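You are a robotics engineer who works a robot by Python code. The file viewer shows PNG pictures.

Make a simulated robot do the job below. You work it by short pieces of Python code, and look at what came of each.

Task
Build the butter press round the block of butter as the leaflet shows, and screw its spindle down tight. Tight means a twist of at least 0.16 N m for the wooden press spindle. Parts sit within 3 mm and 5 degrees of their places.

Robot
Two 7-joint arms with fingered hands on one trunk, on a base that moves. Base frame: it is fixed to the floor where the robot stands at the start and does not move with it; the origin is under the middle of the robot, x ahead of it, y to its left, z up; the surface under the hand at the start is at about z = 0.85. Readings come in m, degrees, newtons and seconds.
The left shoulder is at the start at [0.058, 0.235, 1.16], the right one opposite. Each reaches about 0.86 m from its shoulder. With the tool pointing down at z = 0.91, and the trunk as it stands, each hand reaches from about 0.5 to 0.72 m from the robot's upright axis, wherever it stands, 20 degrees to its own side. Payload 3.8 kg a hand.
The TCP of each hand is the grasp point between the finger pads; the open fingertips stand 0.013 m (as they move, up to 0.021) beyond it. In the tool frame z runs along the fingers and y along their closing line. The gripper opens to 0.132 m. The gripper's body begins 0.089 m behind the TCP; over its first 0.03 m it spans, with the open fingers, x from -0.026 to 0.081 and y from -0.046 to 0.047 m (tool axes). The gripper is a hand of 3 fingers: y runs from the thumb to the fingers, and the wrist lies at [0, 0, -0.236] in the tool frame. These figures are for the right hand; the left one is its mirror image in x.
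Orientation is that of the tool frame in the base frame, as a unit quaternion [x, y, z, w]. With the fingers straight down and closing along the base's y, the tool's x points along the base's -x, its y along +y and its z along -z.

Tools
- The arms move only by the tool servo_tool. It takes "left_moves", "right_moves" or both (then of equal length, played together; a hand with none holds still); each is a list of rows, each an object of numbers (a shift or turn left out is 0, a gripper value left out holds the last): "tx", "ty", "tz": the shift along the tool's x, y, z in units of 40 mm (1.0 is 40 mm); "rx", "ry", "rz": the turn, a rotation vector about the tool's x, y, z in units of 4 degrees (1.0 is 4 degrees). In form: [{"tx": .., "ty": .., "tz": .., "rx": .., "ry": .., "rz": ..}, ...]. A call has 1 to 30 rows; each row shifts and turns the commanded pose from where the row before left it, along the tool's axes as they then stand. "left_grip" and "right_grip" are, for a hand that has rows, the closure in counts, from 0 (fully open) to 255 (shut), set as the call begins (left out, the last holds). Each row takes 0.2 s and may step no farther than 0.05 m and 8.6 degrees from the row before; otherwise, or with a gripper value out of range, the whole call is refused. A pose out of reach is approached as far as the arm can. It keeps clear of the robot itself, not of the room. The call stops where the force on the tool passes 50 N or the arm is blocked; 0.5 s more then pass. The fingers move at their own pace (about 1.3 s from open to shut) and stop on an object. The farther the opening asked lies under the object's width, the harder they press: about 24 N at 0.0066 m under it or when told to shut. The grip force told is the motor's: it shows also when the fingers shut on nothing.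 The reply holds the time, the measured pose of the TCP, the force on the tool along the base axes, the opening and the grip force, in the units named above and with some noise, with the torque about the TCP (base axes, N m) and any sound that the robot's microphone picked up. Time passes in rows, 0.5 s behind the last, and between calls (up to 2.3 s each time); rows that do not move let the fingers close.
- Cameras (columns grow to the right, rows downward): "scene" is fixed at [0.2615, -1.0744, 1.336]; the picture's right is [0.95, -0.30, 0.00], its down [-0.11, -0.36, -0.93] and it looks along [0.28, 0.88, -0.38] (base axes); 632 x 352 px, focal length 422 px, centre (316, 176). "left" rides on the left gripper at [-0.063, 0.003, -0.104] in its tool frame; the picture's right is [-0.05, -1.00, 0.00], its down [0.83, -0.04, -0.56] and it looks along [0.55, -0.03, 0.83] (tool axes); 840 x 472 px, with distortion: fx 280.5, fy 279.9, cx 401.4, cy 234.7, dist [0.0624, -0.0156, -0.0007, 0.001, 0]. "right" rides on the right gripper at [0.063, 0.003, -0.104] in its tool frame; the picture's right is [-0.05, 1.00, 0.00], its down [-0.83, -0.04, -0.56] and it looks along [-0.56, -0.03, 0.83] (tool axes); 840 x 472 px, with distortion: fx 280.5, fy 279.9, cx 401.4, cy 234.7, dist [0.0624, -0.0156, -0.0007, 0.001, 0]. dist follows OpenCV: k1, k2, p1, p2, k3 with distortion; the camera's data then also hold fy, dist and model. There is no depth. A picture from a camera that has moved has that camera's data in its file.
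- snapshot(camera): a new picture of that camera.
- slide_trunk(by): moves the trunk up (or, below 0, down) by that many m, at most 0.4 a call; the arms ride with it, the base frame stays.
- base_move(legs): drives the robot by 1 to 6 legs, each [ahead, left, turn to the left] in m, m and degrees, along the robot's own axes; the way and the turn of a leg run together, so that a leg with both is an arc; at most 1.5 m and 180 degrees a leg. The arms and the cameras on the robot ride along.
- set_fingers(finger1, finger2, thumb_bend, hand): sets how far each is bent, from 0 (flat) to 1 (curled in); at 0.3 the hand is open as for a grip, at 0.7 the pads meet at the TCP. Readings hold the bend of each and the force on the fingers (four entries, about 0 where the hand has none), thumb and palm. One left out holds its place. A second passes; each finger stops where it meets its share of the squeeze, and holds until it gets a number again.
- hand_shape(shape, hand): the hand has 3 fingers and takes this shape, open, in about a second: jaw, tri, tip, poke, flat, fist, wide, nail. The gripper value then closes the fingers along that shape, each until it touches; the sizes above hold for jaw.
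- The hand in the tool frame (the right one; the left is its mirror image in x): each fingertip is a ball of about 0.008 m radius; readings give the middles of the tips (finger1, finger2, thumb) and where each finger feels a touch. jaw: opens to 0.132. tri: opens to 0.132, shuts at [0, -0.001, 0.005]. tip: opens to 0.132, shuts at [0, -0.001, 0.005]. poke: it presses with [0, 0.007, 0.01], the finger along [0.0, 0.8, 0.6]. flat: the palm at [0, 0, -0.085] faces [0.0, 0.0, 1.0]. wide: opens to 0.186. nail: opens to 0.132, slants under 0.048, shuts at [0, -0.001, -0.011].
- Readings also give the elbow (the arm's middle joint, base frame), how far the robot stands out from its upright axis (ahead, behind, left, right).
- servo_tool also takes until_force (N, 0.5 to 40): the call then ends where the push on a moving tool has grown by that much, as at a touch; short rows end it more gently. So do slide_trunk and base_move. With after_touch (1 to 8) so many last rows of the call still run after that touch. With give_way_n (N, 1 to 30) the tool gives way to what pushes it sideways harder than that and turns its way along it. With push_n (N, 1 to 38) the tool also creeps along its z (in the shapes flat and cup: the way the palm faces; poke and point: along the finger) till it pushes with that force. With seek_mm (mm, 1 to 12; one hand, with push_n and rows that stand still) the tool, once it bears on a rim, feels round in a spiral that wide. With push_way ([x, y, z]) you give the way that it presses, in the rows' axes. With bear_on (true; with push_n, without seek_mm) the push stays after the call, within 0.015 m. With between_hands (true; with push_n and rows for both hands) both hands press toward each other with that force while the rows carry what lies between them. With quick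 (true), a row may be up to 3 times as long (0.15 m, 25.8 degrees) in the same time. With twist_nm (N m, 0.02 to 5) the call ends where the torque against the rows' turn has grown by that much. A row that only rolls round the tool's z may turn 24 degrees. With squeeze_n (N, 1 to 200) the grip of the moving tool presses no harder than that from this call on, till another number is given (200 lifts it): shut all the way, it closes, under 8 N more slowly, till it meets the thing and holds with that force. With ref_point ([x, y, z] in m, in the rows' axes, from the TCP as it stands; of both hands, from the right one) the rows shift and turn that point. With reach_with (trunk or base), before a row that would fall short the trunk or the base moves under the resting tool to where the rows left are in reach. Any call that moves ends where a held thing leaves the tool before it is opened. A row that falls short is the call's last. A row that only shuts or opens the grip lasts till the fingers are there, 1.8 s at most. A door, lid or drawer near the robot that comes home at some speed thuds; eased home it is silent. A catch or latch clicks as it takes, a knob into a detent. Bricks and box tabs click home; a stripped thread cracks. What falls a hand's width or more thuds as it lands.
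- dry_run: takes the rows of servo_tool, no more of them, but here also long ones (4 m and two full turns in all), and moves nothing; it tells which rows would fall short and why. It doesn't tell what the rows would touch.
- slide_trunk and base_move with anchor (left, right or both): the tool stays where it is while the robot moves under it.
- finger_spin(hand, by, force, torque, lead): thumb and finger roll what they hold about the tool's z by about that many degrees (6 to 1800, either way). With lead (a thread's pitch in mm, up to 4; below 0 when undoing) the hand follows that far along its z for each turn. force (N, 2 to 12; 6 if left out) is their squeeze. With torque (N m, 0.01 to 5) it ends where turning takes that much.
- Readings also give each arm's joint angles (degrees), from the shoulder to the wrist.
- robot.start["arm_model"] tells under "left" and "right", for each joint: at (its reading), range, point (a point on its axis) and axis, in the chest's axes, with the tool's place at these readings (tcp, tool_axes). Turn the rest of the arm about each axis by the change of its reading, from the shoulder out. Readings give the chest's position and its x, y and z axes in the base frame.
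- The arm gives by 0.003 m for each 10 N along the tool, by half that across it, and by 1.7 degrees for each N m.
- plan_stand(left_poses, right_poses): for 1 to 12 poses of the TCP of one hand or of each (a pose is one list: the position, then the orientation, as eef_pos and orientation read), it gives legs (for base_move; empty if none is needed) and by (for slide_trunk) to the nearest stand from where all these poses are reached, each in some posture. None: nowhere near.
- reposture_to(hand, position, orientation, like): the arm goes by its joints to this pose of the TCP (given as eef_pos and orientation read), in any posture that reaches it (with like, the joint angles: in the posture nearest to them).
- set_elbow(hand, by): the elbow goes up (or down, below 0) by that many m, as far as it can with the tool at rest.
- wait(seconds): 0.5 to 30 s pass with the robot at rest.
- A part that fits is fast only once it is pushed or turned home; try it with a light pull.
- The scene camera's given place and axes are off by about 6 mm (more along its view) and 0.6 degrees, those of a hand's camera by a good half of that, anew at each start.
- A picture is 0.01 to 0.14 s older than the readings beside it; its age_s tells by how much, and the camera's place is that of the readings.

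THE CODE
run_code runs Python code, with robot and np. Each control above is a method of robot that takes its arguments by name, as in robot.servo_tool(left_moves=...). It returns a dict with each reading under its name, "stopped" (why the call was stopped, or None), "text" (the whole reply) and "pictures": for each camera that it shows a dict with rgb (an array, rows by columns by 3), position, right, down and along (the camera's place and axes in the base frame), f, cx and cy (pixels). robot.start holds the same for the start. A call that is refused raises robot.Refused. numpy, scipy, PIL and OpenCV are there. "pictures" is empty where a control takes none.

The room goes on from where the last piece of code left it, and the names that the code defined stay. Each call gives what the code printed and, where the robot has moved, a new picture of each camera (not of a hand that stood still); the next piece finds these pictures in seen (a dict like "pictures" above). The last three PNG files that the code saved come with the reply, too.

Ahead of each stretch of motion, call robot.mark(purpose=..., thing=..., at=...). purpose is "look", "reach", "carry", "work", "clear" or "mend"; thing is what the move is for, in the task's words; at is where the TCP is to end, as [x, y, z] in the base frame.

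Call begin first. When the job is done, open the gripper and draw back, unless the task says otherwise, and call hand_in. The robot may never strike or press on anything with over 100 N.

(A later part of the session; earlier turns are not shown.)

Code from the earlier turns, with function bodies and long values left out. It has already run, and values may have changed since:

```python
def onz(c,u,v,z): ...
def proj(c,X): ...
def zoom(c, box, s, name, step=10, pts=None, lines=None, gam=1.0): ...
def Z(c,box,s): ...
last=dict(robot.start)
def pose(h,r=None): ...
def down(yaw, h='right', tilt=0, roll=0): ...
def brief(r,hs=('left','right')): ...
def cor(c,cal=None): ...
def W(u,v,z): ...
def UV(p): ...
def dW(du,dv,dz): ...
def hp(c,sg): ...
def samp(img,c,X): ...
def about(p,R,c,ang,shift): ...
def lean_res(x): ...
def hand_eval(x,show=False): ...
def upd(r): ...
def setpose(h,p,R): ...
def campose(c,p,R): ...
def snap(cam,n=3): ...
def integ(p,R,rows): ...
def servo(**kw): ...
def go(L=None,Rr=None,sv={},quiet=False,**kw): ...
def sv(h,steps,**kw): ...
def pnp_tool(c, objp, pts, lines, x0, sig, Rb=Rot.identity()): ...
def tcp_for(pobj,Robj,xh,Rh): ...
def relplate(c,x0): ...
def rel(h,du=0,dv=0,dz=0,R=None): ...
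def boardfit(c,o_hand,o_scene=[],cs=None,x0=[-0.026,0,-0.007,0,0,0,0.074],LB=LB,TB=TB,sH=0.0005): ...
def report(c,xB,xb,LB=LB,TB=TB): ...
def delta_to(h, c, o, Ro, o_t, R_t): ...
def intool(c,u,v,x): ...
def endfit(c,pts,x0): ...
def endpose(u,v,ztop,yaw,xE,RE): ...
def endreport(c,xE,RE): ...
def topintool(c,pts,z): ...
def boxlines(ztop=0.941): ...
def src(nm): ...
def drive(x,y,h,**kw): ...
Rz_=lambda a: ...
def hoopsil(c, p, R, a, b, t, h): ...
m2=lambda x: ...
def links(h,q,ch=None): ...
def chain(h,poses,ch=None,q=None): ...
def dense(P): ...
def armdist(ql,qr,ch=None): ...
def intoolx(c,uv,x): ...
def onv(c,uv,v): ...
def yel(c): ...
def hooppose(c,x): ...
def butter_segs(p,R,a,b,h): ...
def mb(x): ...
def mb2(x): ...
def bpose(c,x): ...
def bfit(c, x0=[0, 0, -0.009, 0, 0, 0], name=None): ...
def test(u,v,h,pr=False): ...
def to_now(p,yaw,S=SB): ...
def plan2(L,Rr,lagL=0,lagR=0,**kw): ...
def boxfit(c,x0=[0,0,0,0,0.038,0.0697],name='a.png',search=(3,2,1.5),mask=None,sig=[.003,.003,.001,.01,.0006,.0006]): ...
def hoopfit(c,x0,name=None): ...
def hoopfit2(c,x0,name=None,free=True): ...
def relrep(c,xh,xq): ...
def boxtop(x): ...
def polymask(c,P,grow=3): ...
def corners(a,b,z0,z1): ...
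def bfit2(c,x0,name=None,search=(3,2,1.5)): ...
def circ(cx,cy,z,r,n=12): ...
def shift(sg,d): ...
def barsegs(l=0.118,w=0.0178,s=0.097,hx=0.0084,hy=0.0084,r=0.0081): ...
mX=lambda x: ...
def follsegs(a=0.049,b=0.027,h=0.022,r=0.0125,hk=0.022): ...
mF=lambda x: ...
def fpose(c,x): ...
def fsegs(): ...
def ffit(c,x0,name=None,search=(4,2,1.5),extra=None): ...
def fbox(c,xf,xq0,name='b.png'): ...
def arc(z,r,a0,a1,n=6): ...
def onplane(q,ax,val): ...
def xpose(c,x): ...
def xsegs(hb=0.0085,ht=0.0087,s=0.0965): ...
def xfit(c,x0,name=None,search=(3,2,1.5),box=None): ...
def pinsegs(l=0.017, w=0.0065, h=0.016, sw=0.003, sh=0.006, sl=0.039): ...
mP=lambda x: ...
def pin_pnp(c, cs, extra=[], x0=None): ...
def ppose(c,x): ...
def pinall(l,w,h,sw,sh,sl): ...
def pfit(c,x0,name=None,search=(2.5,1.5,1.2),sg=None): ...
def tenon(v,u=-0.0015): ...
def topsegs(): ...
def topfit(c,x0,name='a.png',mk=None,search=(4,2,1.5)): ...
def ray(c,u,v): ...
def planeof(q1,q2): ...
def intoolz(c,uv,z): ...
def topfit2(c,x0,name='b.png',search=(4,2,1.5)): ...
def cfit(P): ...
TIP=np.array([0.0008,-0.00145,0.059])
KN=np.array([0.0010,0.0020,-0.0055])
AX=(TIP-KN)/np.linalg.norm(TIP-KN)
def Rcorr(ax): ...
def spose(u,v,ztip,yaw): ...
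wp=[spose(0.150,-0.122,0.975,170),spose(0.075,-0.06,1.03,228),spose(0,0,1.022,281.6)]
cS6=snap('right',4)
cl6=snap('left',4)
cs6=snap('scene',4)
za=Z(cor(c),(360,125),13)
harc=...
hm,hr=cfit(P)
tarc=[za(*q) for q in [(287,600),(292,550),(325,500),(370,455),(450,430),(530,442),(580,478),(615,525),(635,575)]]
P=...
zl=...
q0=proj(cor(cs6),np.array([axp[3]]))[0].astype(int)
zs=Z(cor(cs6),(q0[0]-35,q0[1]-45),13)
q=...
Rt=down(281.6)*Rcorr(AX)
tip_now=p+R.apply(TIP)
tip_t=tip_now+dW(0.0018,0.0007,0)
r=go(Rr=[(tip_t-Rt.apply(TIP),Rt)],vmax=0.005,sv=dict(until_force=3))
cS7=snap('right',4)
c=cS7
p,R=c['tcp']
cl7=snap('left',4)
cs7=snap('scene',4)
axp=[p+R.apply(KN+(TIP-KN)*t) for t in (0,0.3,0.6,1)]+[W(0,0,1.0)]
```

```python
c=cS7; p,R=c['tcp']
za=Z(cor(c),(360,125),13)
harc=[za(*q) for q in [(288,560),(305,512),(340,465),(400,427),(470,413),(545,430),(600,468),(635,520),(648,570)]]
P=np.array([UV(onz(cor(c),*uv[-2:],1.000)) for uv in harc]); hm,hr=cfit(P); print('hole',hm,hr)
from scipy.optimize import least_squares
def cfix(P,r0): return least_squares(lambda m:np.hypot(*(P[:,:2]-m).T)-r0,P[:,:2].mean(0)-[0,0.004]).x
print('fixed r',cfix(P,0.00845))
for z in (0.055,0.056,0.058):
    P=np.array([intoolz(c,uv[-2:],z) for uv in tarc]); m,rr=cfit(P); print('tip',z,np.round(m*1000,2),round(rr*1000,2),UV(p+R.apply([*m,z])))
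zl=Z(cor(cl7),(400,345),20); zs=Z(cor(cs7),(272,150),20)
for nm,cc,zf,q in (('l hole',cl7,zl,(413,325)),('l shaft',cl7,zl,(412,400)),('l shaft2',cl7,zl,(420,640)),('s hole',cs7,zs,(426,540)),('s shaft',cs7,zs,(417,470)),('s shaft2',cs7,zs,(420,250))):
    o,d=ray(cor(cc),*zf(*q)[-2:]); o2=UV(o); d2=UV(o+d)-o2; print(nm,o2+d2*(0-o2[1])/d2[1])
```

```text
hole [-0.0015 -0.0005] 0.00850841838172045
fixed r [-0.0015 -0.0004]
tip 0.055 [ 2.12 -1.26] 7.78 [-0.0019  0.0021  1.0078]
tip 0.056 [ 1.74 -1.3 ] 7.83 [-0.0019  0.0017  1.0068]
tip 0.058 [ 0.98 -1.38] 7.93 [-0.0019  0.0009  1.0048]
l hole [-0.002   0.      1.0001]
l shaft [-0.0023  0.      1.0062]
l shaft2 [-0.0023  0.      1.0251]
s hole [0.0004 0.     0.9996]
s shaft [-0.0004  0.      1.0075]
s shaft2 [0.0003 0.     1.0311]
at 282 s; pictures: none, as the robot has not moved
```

```python
steps=[dW(0.0004,-0.0015,-0.0005),dW(0,0,-0.001)]+[dW(0,0,-0.0015)]*14
r=sv('right',steps,until_force=3)
cS8=snap('right',4)
c=cS8; p,R=c['tcp']; print('tip',UV(p+R.apply(TIP)))
zoom(cor(c),(340,135,460,275),6.5,'s6.png',10,gam=0.6)
cl8=snap('left',4); cs8=snap('scene',4)
zoom(cor(cl8),(390,345,450,415),13,'l.png',10,gam=0.7)
zoom(cor(cs8),(262,135,322,200),14,'sc.png',10,gam=0.7)
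```

```text
t 284.0 stopped: stopped in row 9 (right hand): the force on the tool changed by as much as was asked; the commanded pose now lies on the row's line, as far along as the tool got | base [0.0317, 0.0002, 2.0] trunk [-0.445, 0.036]
  right [0.4551, -0.3017, 1.0552] yaw/tilt/roll [-78.7  -0.2   3. ] F [-0.3, -1.0, 0.7] M [0.0, -0.02, 0.02] open 0.0353 grip 13.5 q [89.1, 90.1, -50.8, 115.0, -74.4, 98.6, -140.0]
  > right joints allow a turn about the tool's z of: [310.0, -30.0]
  > stopped in row 9 (right hand): the force on the tool changed by as much as was asked; the commanded pose now lies on the row's line, as far along as the tool got
   UV [-0.0027 -0.0015  1.0552] tips [[0.0119, 0.0238, 0.0049], [-0.0119, 0.0234, 0.0036], [-0.0005, -0.0249, 0.003]] ff [7.1, 4.5, 0.0, 0.0, 11.5, 0.1]
  snap right UV [-0.0027 -0.002   1.055 ] xyz [ 0.4552 -0.3022  1.055 ] ytr [-78.73  -0.16   2.9 ] cam-read [ 0.2 -1.5 -0.6] cmd-read 
tip [-0.0011 -0.001   0.996 ]
  snap left UV [-0.0287  0.4193  1.1008] xyz [0.345  0.1053 1.1008] ytr [-81.83  12.01   0.13] cam-read [ 0.8 -1.3 -0.5] cmd-read
at 284 s; pictures: scene, right, s6.png, l.png, sc.png
```

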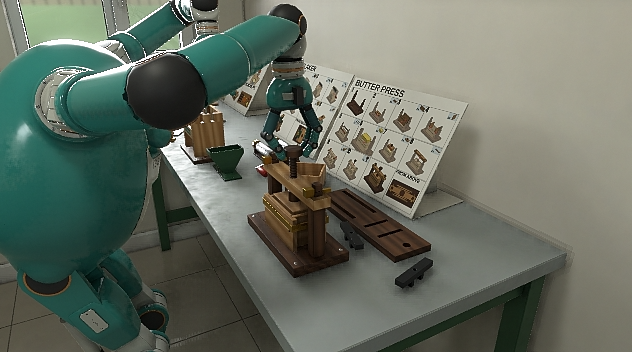

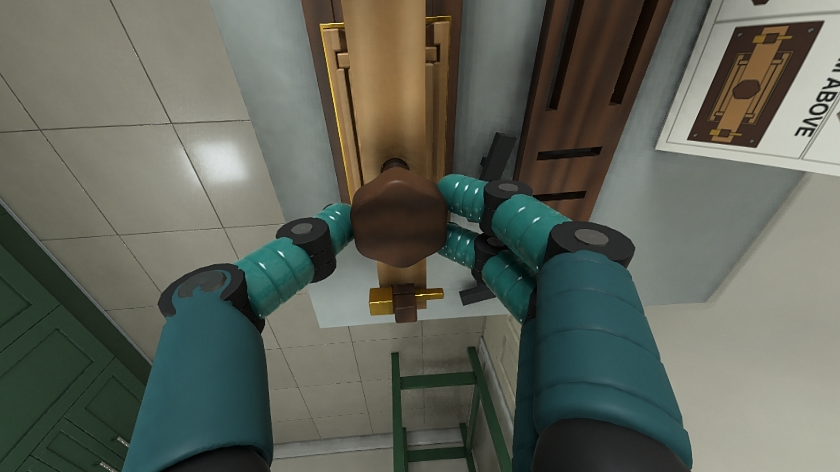

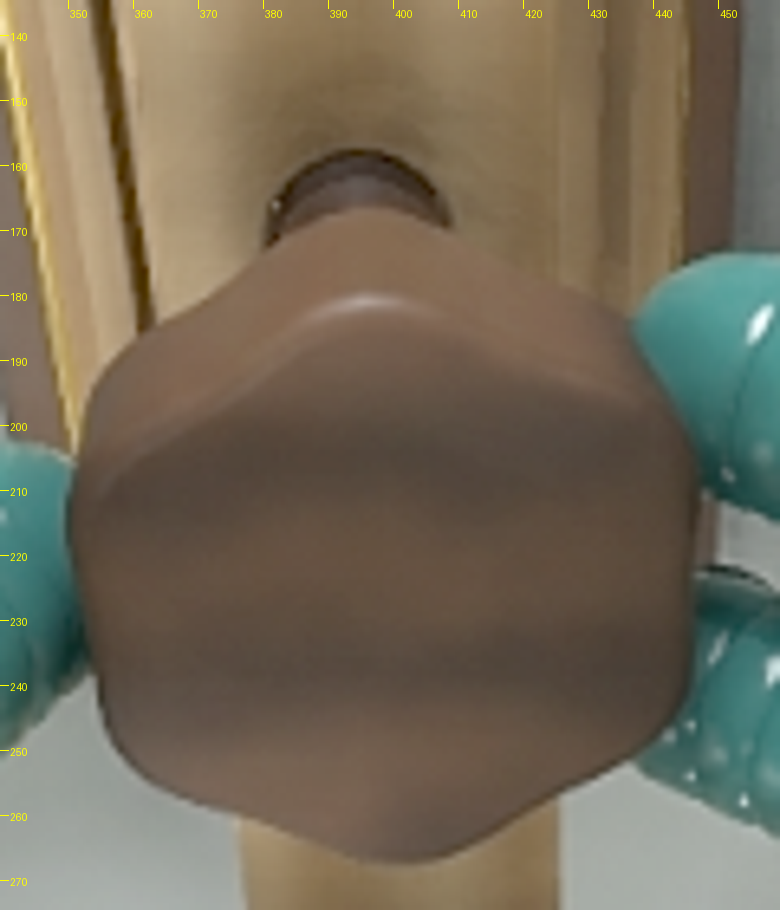

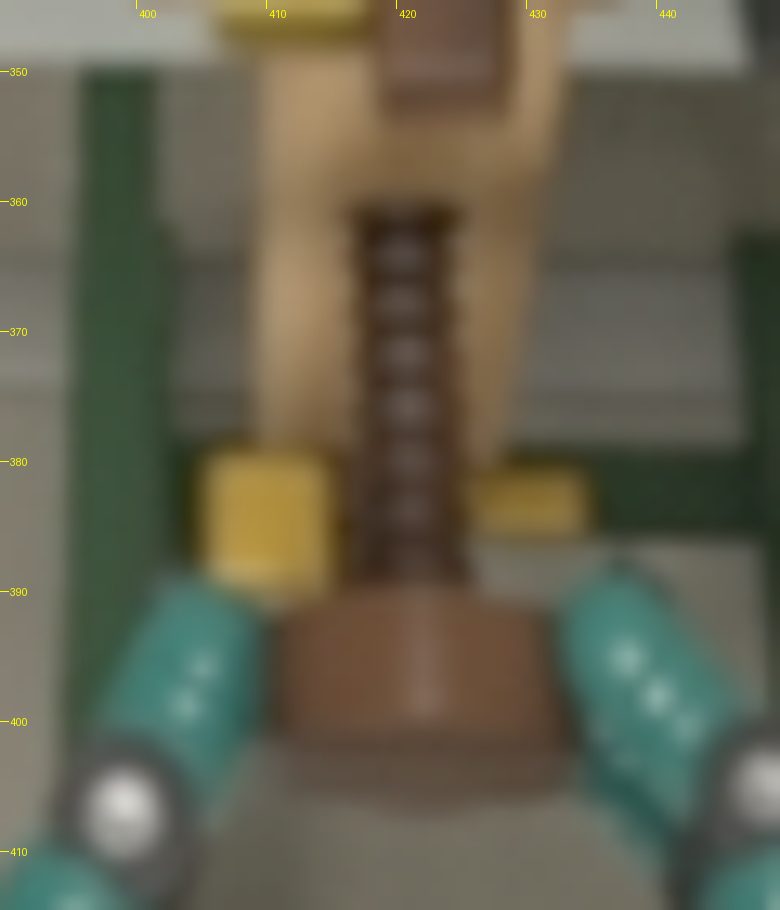

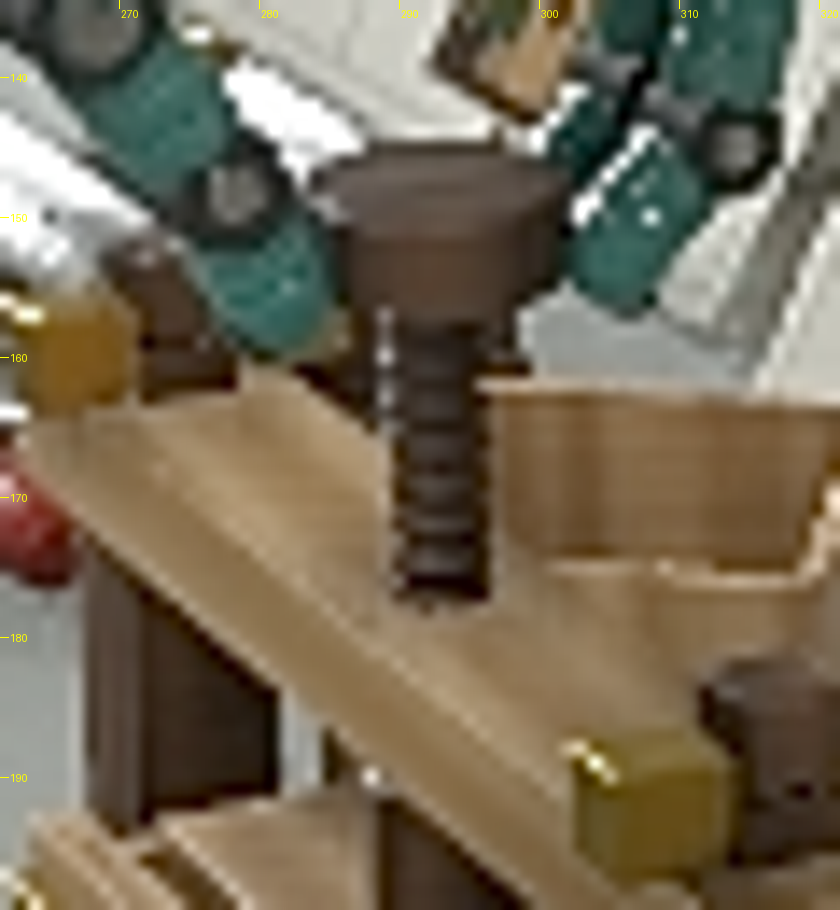

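```python
c=cS8; p,R=c['tcp']
za=Z(cor(c),(340,135),6.5)
harc=[za(*q) for q in [(263,243),(268,210),(290,178),(325,155),(360,148),(395,156),(428,180),(448,210),(453,228)]]
P=np.array([UV(onz(cor(c),*uv[-2:],1.000)) for uv in harc]); hm=cfix(P,0.00848); print('hole',cfit(P),hm)
kn=[za(*q) for q in [(370,297),(440,316),(520,360),(610,392),(665,425),(697,500),(692,600),(688,690),(650,750),(560,795),(480,840),(400,865),(320,847),(240,818),(150,790),(103,730),(88,640),(68,530),(80,465),(130,425),(220,375),(300,320)]]
for z in (-0.007,-0.0055):
    P=np.array([intoolz(c,uv[-2:],z) for uv in kn]); m,rr=cfit(P); print('knob',z,np.round(m*1000,2),round(rr*1000,2),UV(p+R.apply([*m,z])))
HT=R.inv().apply(W(*hm,1.0)-p); AXW=R.inv().apply([0,0,-1.]); print('hole in tool',HT*1000,'axis',AXW)
print('axis at tool z=0',(HT-AXW*HT[2]/AXW[2])*1000)
```

```text
hole (array([-0.0014, -0.0004]), np.float64(0.00852316367082106)) [-0.0014 -0.0003]
knob -0.007 [1.62 1.25] 19.59 [-0.0018 -0.0004  1.0621]
knob -0.0055 [0.67 1.19] 19.9 [-0.0018 -0.0013  1.0606]
hole in tool [ 1.5342 -1.5354 55.0068] axis [-0.0027 -0.0506  0.9987]
axis at tool z=0 [1.684  1.2518 0.    ]
at 284 s; pictures: none, as the robot has not moved
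```

```python
def turn(deg,ax,pt,step,push=3,twist=0.15,**kw):
    n=int(np.ceil(abs(deg)/step)); w=np.array(ax)/np.linalg.norm(ax)*deg/n/4
    rows=[dict(rx=float(w[0]),ry=float(w[1]),rz=float(w[2]))]*n
    a=dict(right_moves=rows,ref_point=list(map(float,pt)),twist_nm=twist,**kw)
    if push: a.update(push_n=push)
    if push and abs(ax[2])<0.9999: a.update(push_way=list(map(float,ax)))
    z0=pose('right')[0][2]; r=servo(**a); brief(r,['right']); p,R=pose('right')
    print('   UV',UV(p),'axis pt',UV(p+R.apply(pt)),'dz',round((p[2]-z0)*1000,1),'tips',r['right_fingertips'],'ff',r['right_finger forces']); return r
PT=np.array([0.0014,0.00125,0.0])
robot.mark(purpose='work',thing='press spindle',at=list(map(float,W(-0.001,0,1.05))))
r=turn(120,AXW,PT,8.0)
cS9=snap('right',3)
zoom(cor(cS9),(340,135,460,275),6.5,'s6.png',10,gam=0.6)
cl9=snap('left',4)
zoom(cor(cl9),(390,345,450,415),13,'l.png',10,gam=0.7)
```

```text
t 287.5 stopped: None | base [0.0317, 0.0002, 2.0] trunk [-0.445, 0.036]
  right [0.4558, -0.2982, 1.0541] yaw/tilt/roll [161.2   0.    2.8] F [-2.3, 1.4, 3.3] M [-0.02, 0.06, 0.0] open 0.0353 grip 14.1 q [93.1, 86.1, -55.0, 112.5, -74.6, 103.3, -18.5]
  > right joints allow a turn about the tool's z of: [190.0, -150.0]
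   UV [-0.0013  0.0018  1.0541] axis pt [-0.0007  0.      1.0542] dz -0.9 tips [[0.0119, 0.0238, 0.0049], [-0.0119, 0.0234, 0.0036], [-0.0005, -0.0249, 0.003]] ff [7.2, 5.0, 0.0, 0.0, 11.7, 0.0]
  snap right UV [-0.0012  0.0017  1.0534] xyz [ 0.4558 -0.2982  1.0534] ytr [161.27   0.05   2.78] cam-read [ 0.1 -0.1 -2.1] cmd-read 
  snap left UV [-0.0289  0.4195  1.101 ] xyz [0.3448 0.1055 1.101 ] ytr [-81.8   11.98   0.18] cam-read [ 0.8 -1.3 -0.5] cmd-read
at 288 s; pictures: scene, right, s6.png, l.png
```

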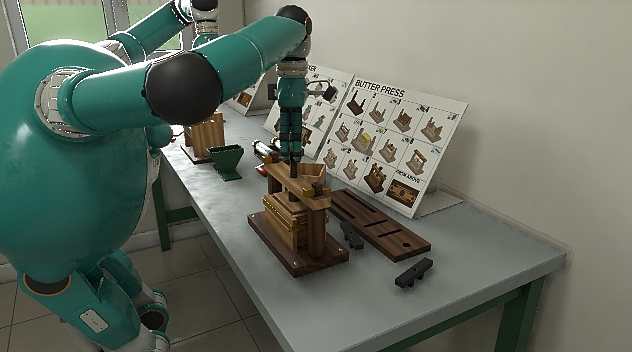

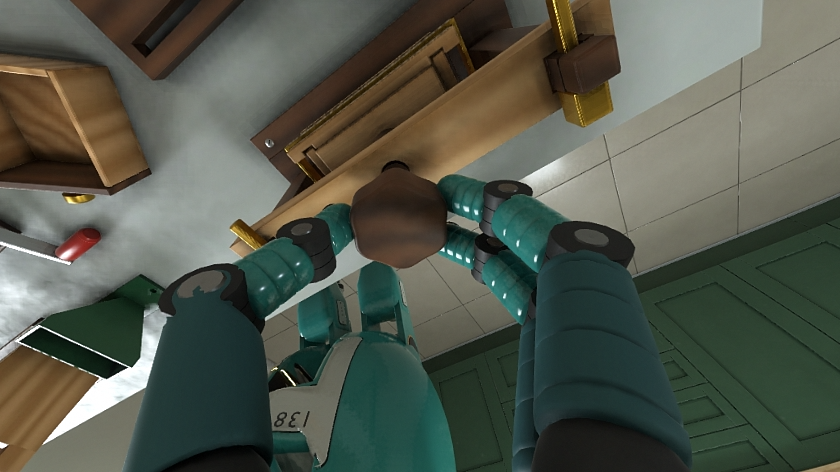

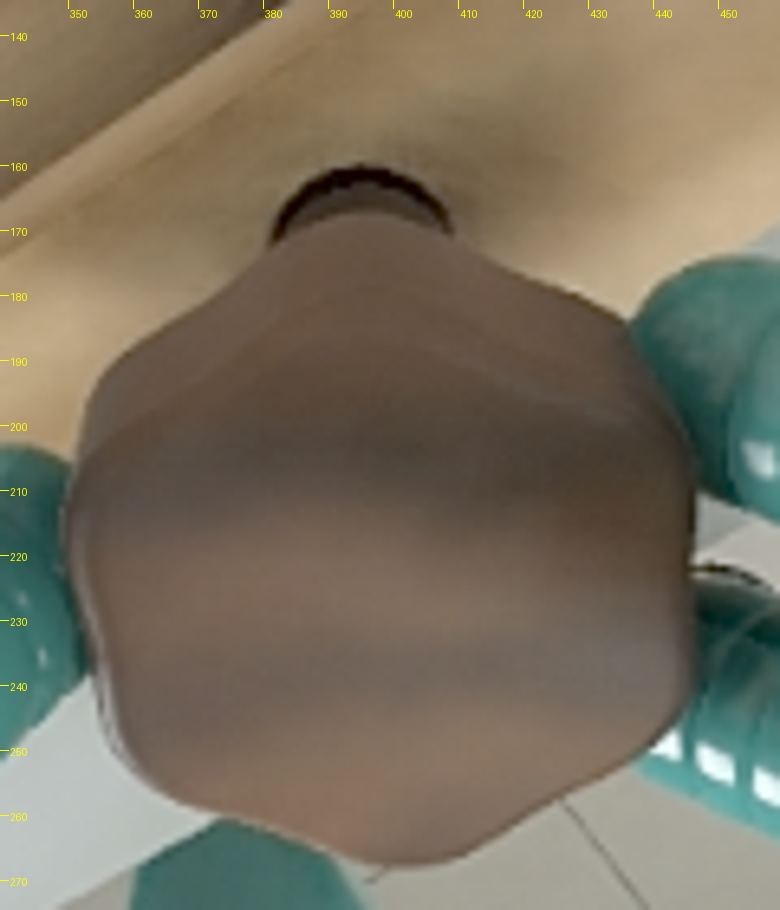

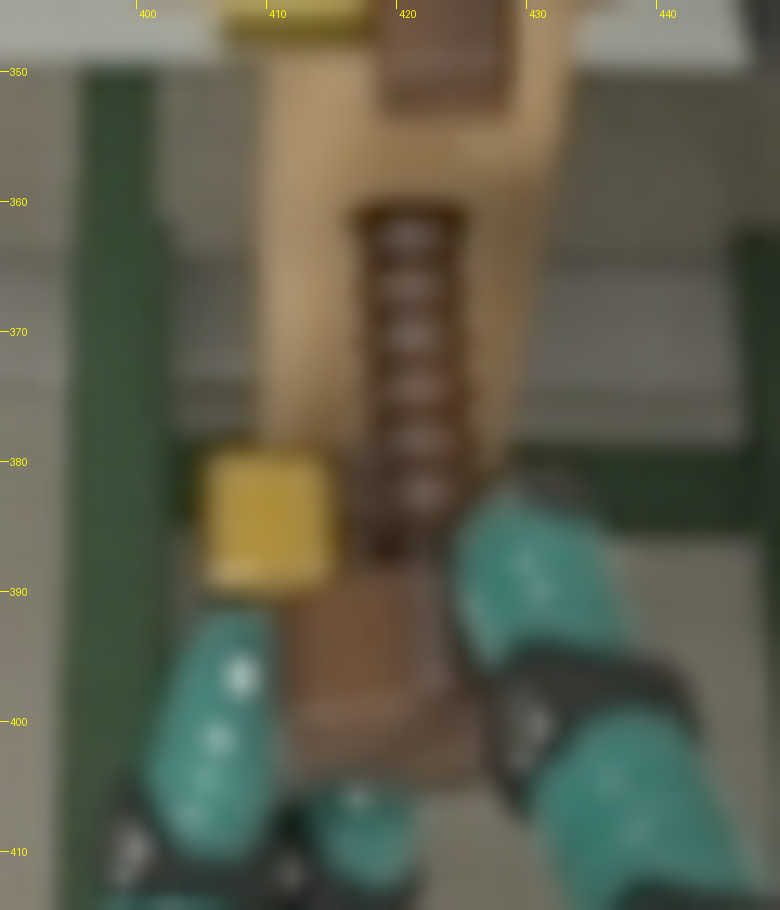

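```python
r=turn(180,AXW,PT,8.4)
cS10=snap('right',3)
zoom(cor(cS10),(340,135,460,275),6.5,'s6.png',10,gam=0.6)
cl10=snap('left',4)
zoom(cor(cl10),(390,345,450,415),13,'l.png',10,gam=0.7)
```

```text
t 292.4 stopped: None | base [0.0317, 0.0002, 2.0] trunk [-0.445, 0.036]
  right [0.4585, -0.3011, 1.0506] yaw/tilt/roll [-19.   -0.2   3. ] F [0.1, -0.4, 0.6] M [-0.03, 0.03, 0.07] open 0.0349 grip 13.7 q [94.9, 91.2, -59.7, 112.8, -71.4, 95.3, 157.4]
  > right joints allow a turn about the tool's z of: [10.0, -330.0]
   UV [ 0.0008 -0.0016  1.0506] axis pt [0.0002 0.0002 1.0507] dz -2.8 tips [[0.0119, 0.0238, 0.0049], [-0.0119, 0.0234, 0.0036], [-0.0005, -0.0249, 0.003]] ff [7.2, 4.5, 0.0, 0.0, 11.8, 0.0]
  snap right UV [ 0.0003 -0.0017  1.05  ] xyz [ 0.458  -0.3013  1.05  ] ytr [-18.86  -0.16   2.95] cam-read [-1.6 -0.6 -1.7] cmd-read 
  snap left UV [-0.0287  0.4193  1.1009] xyz [0.345  0.1053 1.1009] ytr [-81.83  12.01   0.13] cam-read [ 0.8 -1.3 -0.5] cmd-read
at 292 s; pictures: scene, right, s6.png, l.png
```

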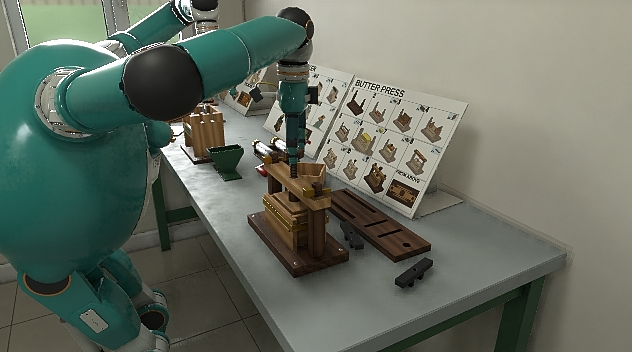

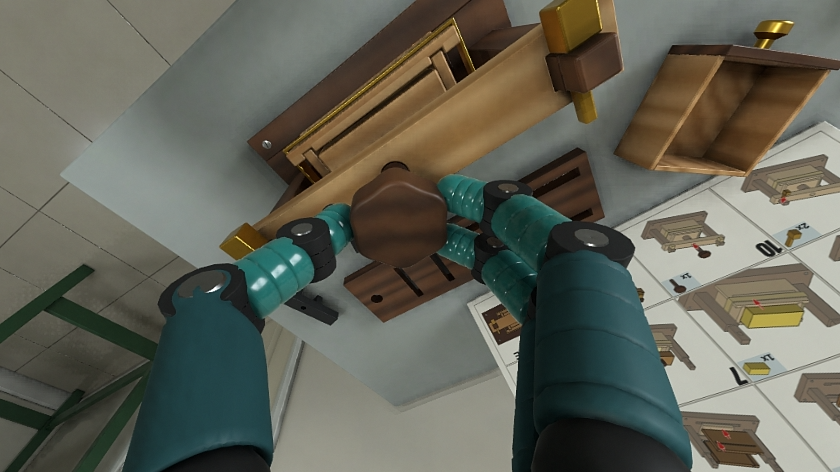

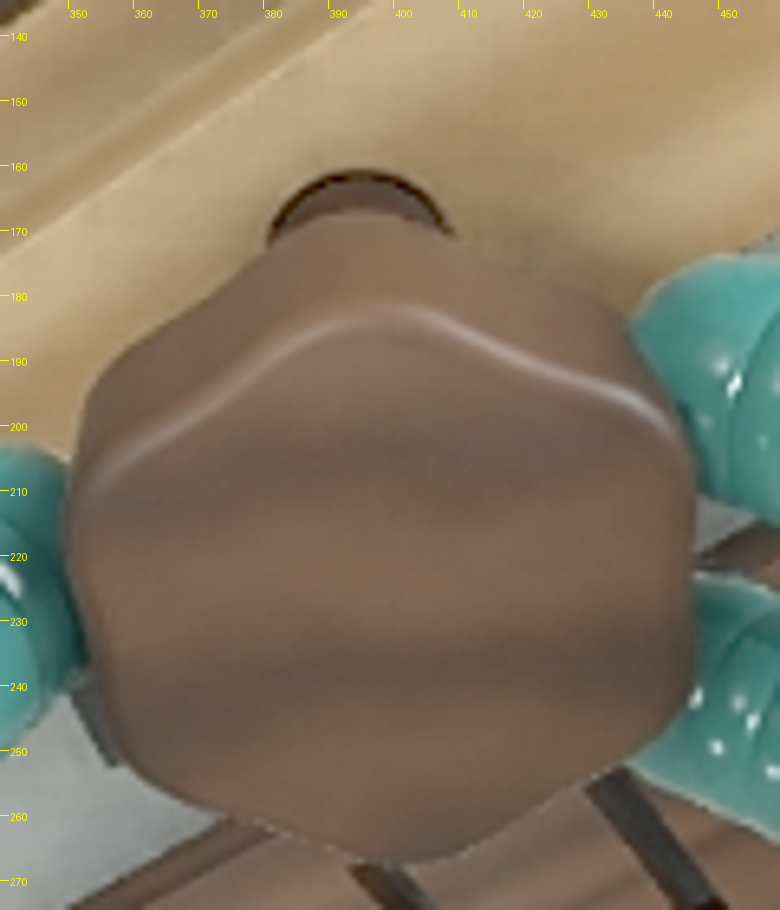

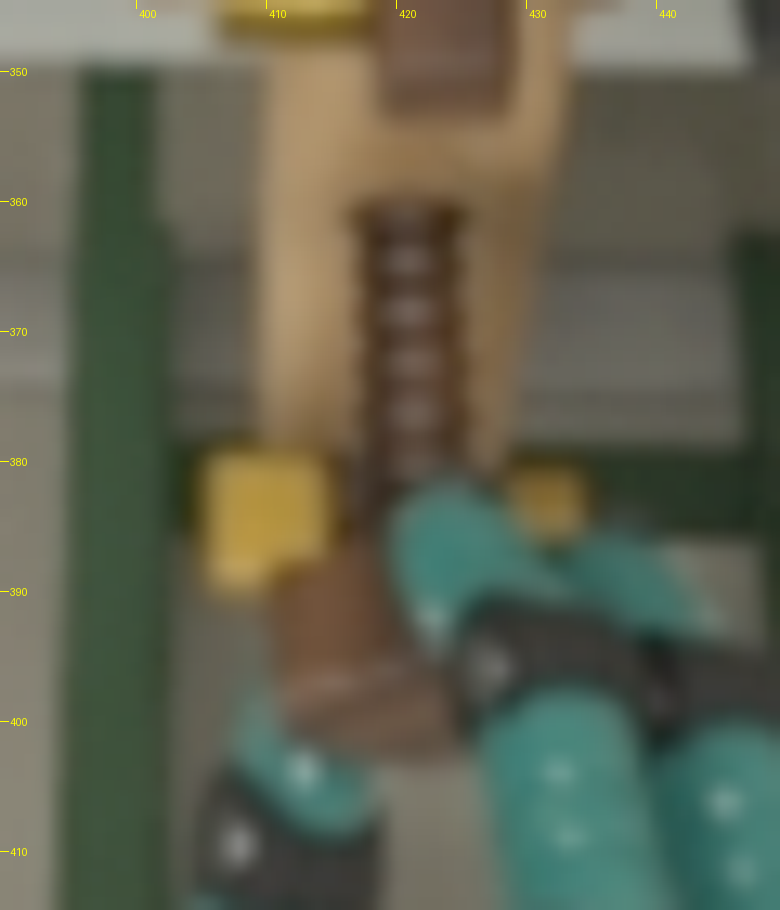

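```python
p,R=pose('right')
PT2=np.array([0.0010,0.0004,0.0])
Rv=down(-18.7)
pv=W(-0.0002,0.0001,1.0502)-Rv.apply(PT2)
dp=R.inv().apply(pv-p)/0.04; dr=np.degrees((R.inv()*Rv).as_rotvec())/4
row1=dict(tx=float(dp[0]),ty=float(dp[1]),tz=float(dp[2]),rx=float(dr[0]),ry=float(dr[1]),rz=float(dr[2]))
print(row1)
back=[dict(rz=-12/4)]+[dict(rz=-23/4)]*12+[dict(rz=-12/4)]
robot.mark(purpose='work',thing='press spindle',at=list(map(float,W(-0.001,0,1.045))))
r=servo(right_moves=[dict(tz=0.0),row1]+back,right_grip=152); brief(r,['right'])
cS11=snap('right',3)
c=cS11; p,R=c['tcp']; tips=np.array(last['right_fingertips'])
zoom(cor(c),(320,135,480,285),6,'s6.png',10,gam=0.6,pts=[p+R.apply(t) for t in tips]+[p+R.apply([0.0205*np.cos(a),0.0205*np.sin(a),-0.0062]) for a in np.radians(np.arange(0,360,60))])
cl10=snap('left',4)
zoom(cor(cl10),(390,345,450,415),13,'l.png',10,gam=0.7)
```

```text
{'tx': 0.007175461634364373, 'ty': 0.02273272184453345, 'tz': -0.003180845587621767, 'rx': 0.7367061153924213, 'ry': -0.03850848135765408, 'rz': -0.042020910147252885}
t 297.0 stopped: None | base [0.0317, 0.0002, 2.0] trunk [-0.445, 0.036]
  right [0.458, -0.2998, 1.0494] yaw/tilt/roll [-78.3  -0.3   0.2] F [0.3, -0.7, 0.9] M [-0.01, -0.03, 0.01] open 0.0536 grip 0.0 q [82.4, 85.0, -42.4, 112.3, -76.1, 104.7, -139.6]
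  > right joints allow a turn about the tool's z of: [310.0, -30.0]
  snap right UV [ 0.0005 -0.0004  1.0497] xyz [ 0.458  -0.2999  1.0497] ytr [-78.31  -0.32   0.15] cam-read [-0.   0.   0.2] cmd-read [ 0.  -0.4  0.6]
  snap left UV [-0.0286  0.4193  1.1008] xyz [0.3451 0.1053 1.1008] ytr [-81.83  12.01   0.13] cam-read [ 0.8 -1.3 -0.5] cmd-read
at 297 s; pictures: scene, right, s6.png, l.png
```

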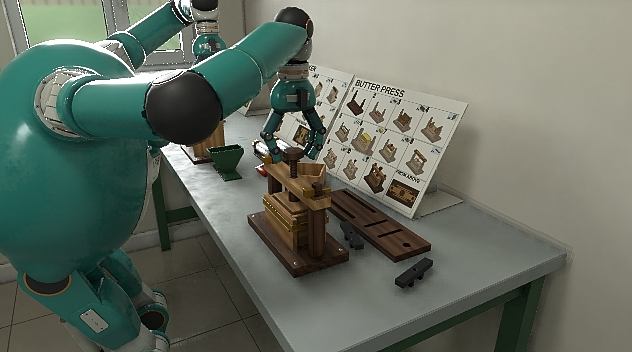

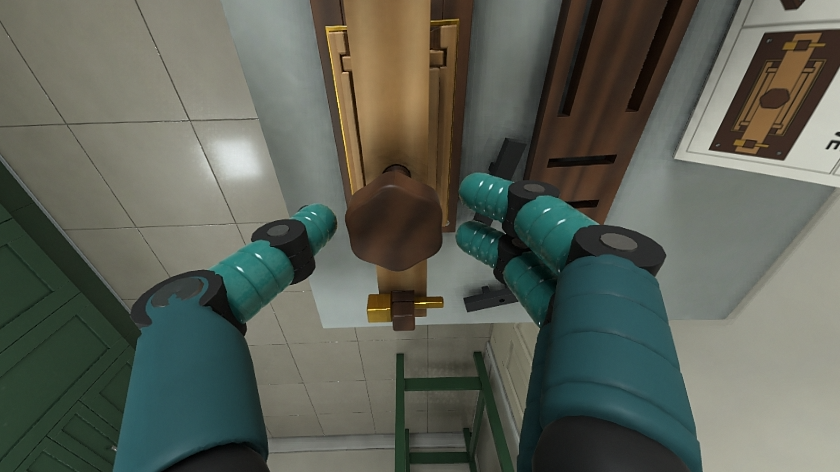

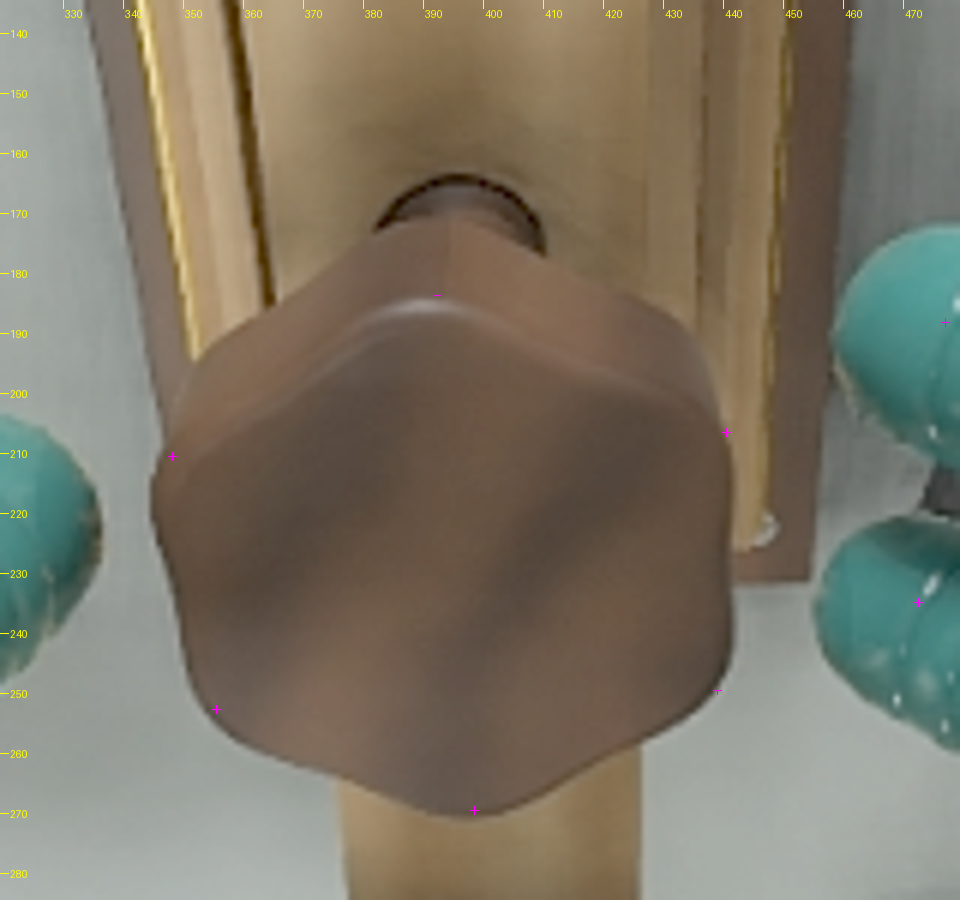

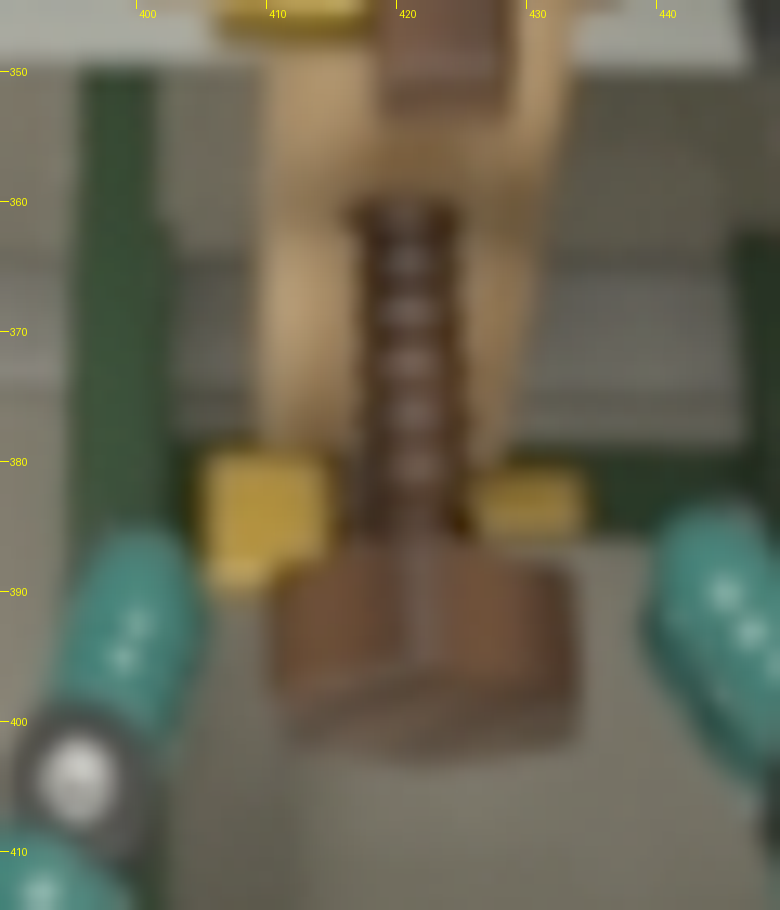

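```python
def show(r,z0=None):
    brief(r,['right']); p,R=pose('right'); print('   UV',UV(p),'dz',None if z0 is None else round((p[2]-z0)*1000,1),'tips',r['right_fingertips'],'ff',r['right_finger forces'])
fw=[dict(rz=12/4)]+[dict(rz=23/4)]*12+[dict(rz=12/4)]
z0=pose('right')[0][2]
r=servo(right_moves=[dict(tz=0.0)]+fw,right_grip=197,squeeze_n=14,push_n=3,twist_nm=0.15); show(r,z0)
cS12=snap('right',3)
c=cS12; p,R=c['tcp']; tips=np.array(last['right_fingertips'])
zoom(cor(c),(320,135,480,285),6,'s6.png',10,gam=0.6,pts=[p+R.apply(t) for t in tips]+[p+R.apply([0.0205*np.cos(a),0.0205*np.sin(a),-0.0062]) for a in np.radians(np.arange(0,360,60))])
cl10=snap('left',4)
zoom(cor(cl10),(390,345,450,415),13,'l.png',10,gam=0.7)
```

```text
t 302.4 stopped: None | base [0.0317, 0.0002, 2.0] trunk [-0.445, 0.036]
  right [0.4586, -0.2998, 1.0447] yaw/tilt/roll [-18.9   0.2   0.4] F [-0.8, 0.1, 3.3] M [0.0, 0.0, 0.03] open 0.0342 grip 13.9 q [89.4, 88.0, -53.1, 113.3, -74.7, 99.4, 159.9]
  > right joints allow a turn about the tool's z of: [10.0, -330.0]
   UV [ 0.0012 -0.0003  1.0447] dz -5.3 tips [[0.012, 0.0229, 0.005], [-0.0115, 0.0223, 0.005], [0.0002, -0.0263, 0.0025]] ff [5.8, 5.7, 0.1, 0.1, 10.6, 0.1]
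  snap right UV [ 0.0009 -0.0005  1.0441] xyz [ 0.4584 -0.3     1.0441] ytr [-18.8    0.21   0.33] cam-read [-0.6 -0.7 -1.7] cmd-read 
  snap left UV [-0.0287  0.4193  1.1009] xyz [0.345  0.1053 1.1009] ytr [-81.83  12.02   0.13] cam-read [ 0.8 -1.3 -0.6] cmd-read
at 302 s; pictures: scene, right, s6.png, l.png
```

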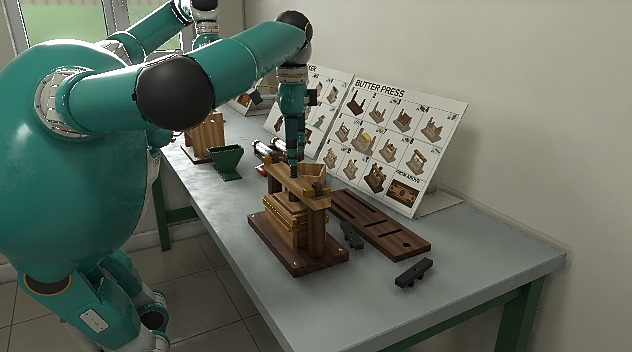

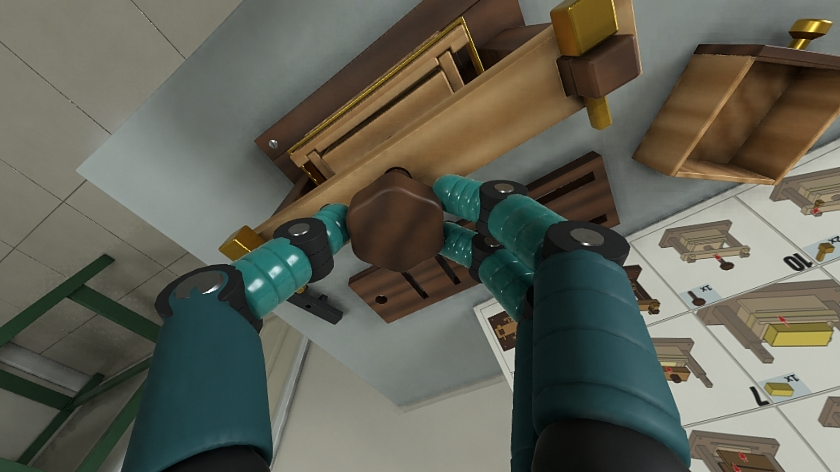

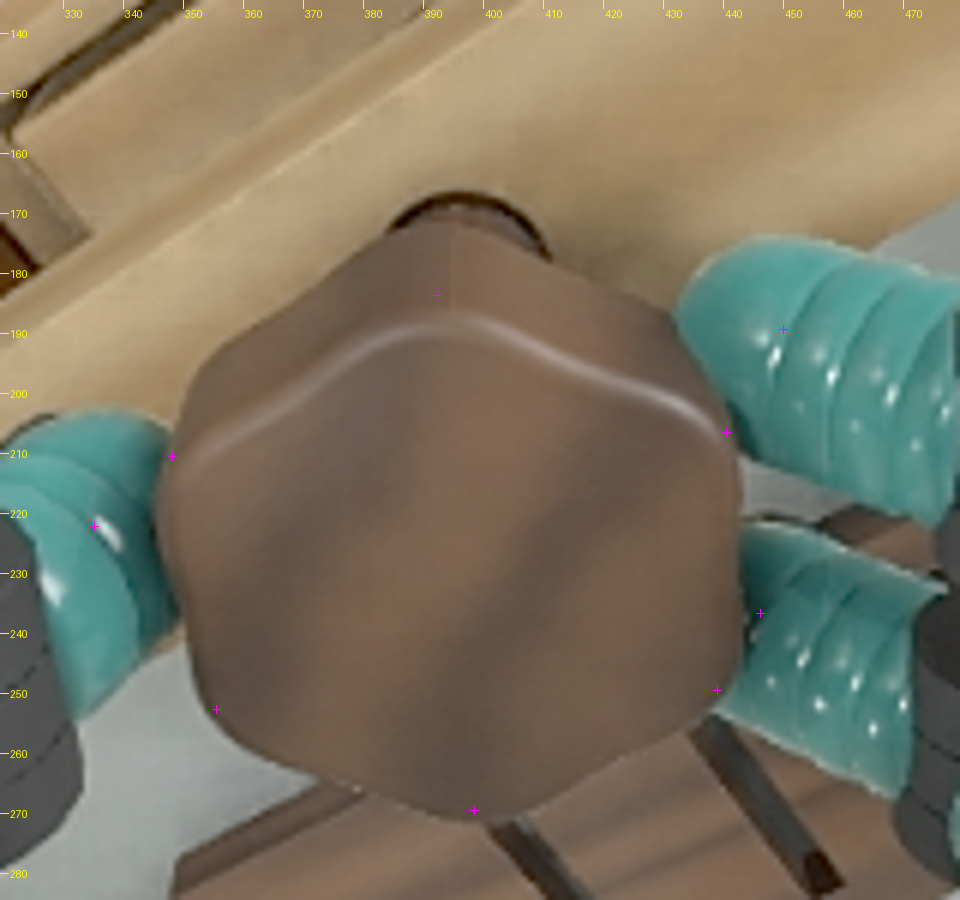

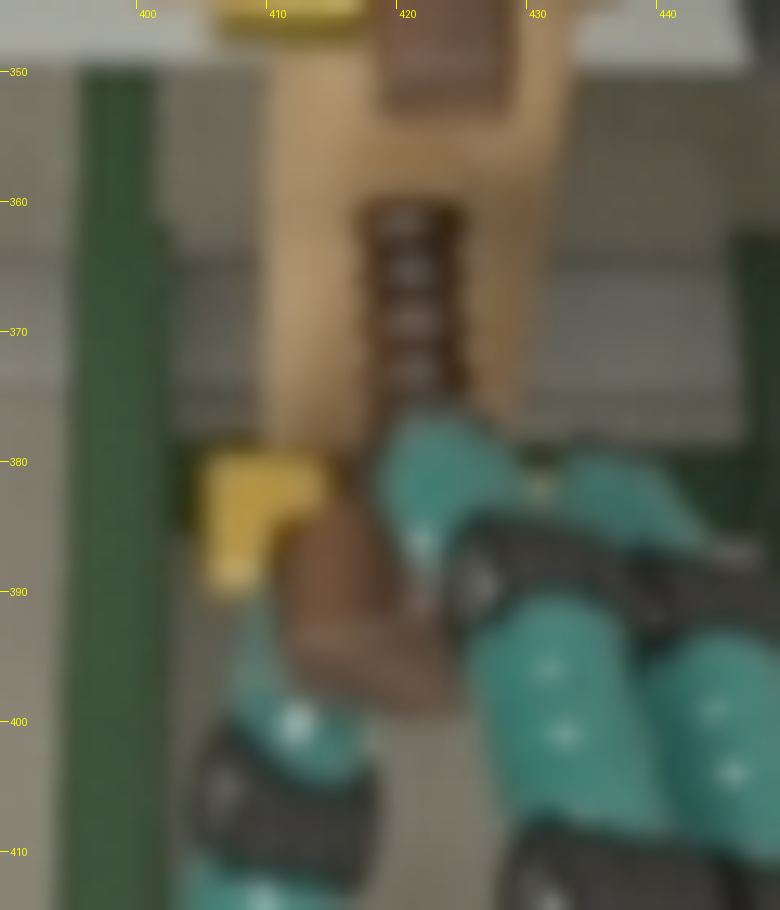

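```python
def rewind(zt,deg=300,uv=(0.0003,-0.0003)):
    p,R=pose('right'); e=(R*down(0).inv()).as_euler('ZYX',degrees=True)
    Rv=down(e[0]+7); pv=W(*uv,zt)
    dp=R.inv().apply(pv-p)/0.04; dr=np.degrees((R.inv()*Rv).as_rotvec())/4
    row1=dict(tx=float(dp[0]),ty=float(dp[1]),tz=float(dp[2]),rx=float(dr[0]),ry=float(dr[1]),rz=float(dr[2]))
    n=int(np.ceil((deg-19)/23.8))
    r=servo(right_moves=[dict(tz=0.0),row1]+[dict(rz=-(deg-19)/n/4)]*n+[dict(rz=-3.0)],right_grip=152); show(r); return r
for k in (2,3):
    r=rewind(1.0555-0.005*k)
    if r['stopped']: break
    z0=pose('right')[0][2]
    r=servo(right_moves=[dict(tz=0.0)]+fw,right_grip=197,squeeze_n=14,push_n=3,twist_nm=0.13); show(r,z0)
    if r['stopped']: break
cS13=snap('right',3)
c=cS13; p,R=c['tcp']; tips=np.array(last['right_fingertips'])
zoom(cor(c),(320,135,480,285),6,'s6.png',10,gam=0.6,pts=[p+R.apply(t) for t in tips]+[p+R.apply([0.0205*np.cos(a),0.0205*np.sin(a),-0.0062]) for a in np.radians(np.arange(0,360,60))])
cl10=snap('left',4); cs10=snap('scene',4)
zoom(cor(cl10),(390,345,450,415),13,'l.png',10,gam=0.7)
zoom(cor(cs10),(252,145,332,225),11,'sc.png',10,gam=0.6)
```

```text
t 306.8 stopped: None | base [0.0317, 0.0002, 2.0] trunk [-0.446, 0.036]
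  right [0.4565, -0.3, 1.0443] yaw/tilt/roll [-78.2   0.2  -0.3] F [0.8, 0.2, -0.1] M [0.02, 0.01, -0.02] open 0.053 grip 0.1 q [81.8, 84.5, -43.5, 112.5, -76.9, 104.3, -139.5]
  > right joints allow a turn about the tool's z of: [310.0, -30.0]
   UV [-0.0001 -0.0002  1.0451] dz None tips [[0.0119, 0.0355, 0.006], [-0.012, 0.0344, 0.0054], [-0.0001, -0.036, 0.0046]] ff [0.1, 0.0, 0.0, 0.0, 0.0, 0.0]
t 311.9 stopped: None | base [0.0317, 0.0002, 2.0] trunk [-0.446, 0.036]
  right [0.4569, -0.3002, 1.0391] yaw/tilt/roll [-18.6  -0.1  -0.2] F [-1.7, -2.2, 3.4] M [-0.02, -0.01, 0.04] open 0.0337 grip 13.6 q [88.5, 87.5, -53.6, 113.3, -75.2, 99.2, 159.8]
  > right joints allow a turn about the tool's z of: [10.0, -330.0]
   UV [-0.0006 -0.0004  1.0391] dz -6.0 tips [[0.0115, 0.0243, 0.0055], [-0.0122, 0.0234, 0.0058], [-0.0006, -0.0248, 0.0035]] ff [5.6, 4.8, 0.0, 0.0, 12.6, 0.0]
t 316.1 stopped: None | base [0.0318, 0.0002, 2.0] trunk [-0.448, 0.034]
  right [0.4571, -0.3002, 1.0421] yaw/tilt/roll [-78.2  -0.3  -0.1] F [0.3, -1.1, -0.2] M [0.02, 0.0, -0.03] open 0.0533 grip 0.0 q [77.5, 82.9, -39.3, 112.6, -78.5, 105.1, -139.3]
  > right joints allow a turn about the tool's z of: [310.0, -30.0]
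   UV [ 0.0001 -0.0003  1.041 ] dz None tips [[0.0117, 0.0347, 0.0048], [-0.0118, 0.0332, 0.0046], [0.0001, -0.0362, 0.004]] ff [0.0, 0.0, 0.1, 0.1, 0.0, 0.1]
t 321.3 stopped: None | base [0.0317, 0.0002, 2.0] trunk [-0.448, 0.034]
  right [0.4565, -0.2998, 1.0352] yaw/tilt/roll [-18.3  -0.1  -0. ] F [-0.4, -2.2, 3.0] M [-0.02, 0.03, 0.05] open 0.0332 grip 11.3 q [84.3, 86.3, -50.1, 113.3, -76.6, 99.7, 159.7]
  > right joints allow a turn about the tool's z of: [10.0, -330.0]
   UV [-0.0009  0.0001  1.0352] dz -5.8 tips [[0.0113, 0.024, 0.0037], [-0.012, 0.0234, 0.0052], [-0.0002, -0.0259, 0.0041]] ff [3.5, 4.2, 0.0, 0.1, 9.8, 0.0]
  snap right UV [-0.001  -0.0003  1.0351] xyz [ 0.4565 -0.3002  1.0351] ytr [-18.3   -0.11   0.  ] cam-read [ 0.1 -1.1 -0.4] cmd-read 
  snap left UV [-0.0288  0.4191  1.1009] xyz [0.345  0.105  1.1009] ytr [-81.83  12.01   0.13] cam-read [ 0.8 -1.4 -0.5] cmd-read
at 321 s; pictures: scene, right, s6.png, l.png, sc.png
```

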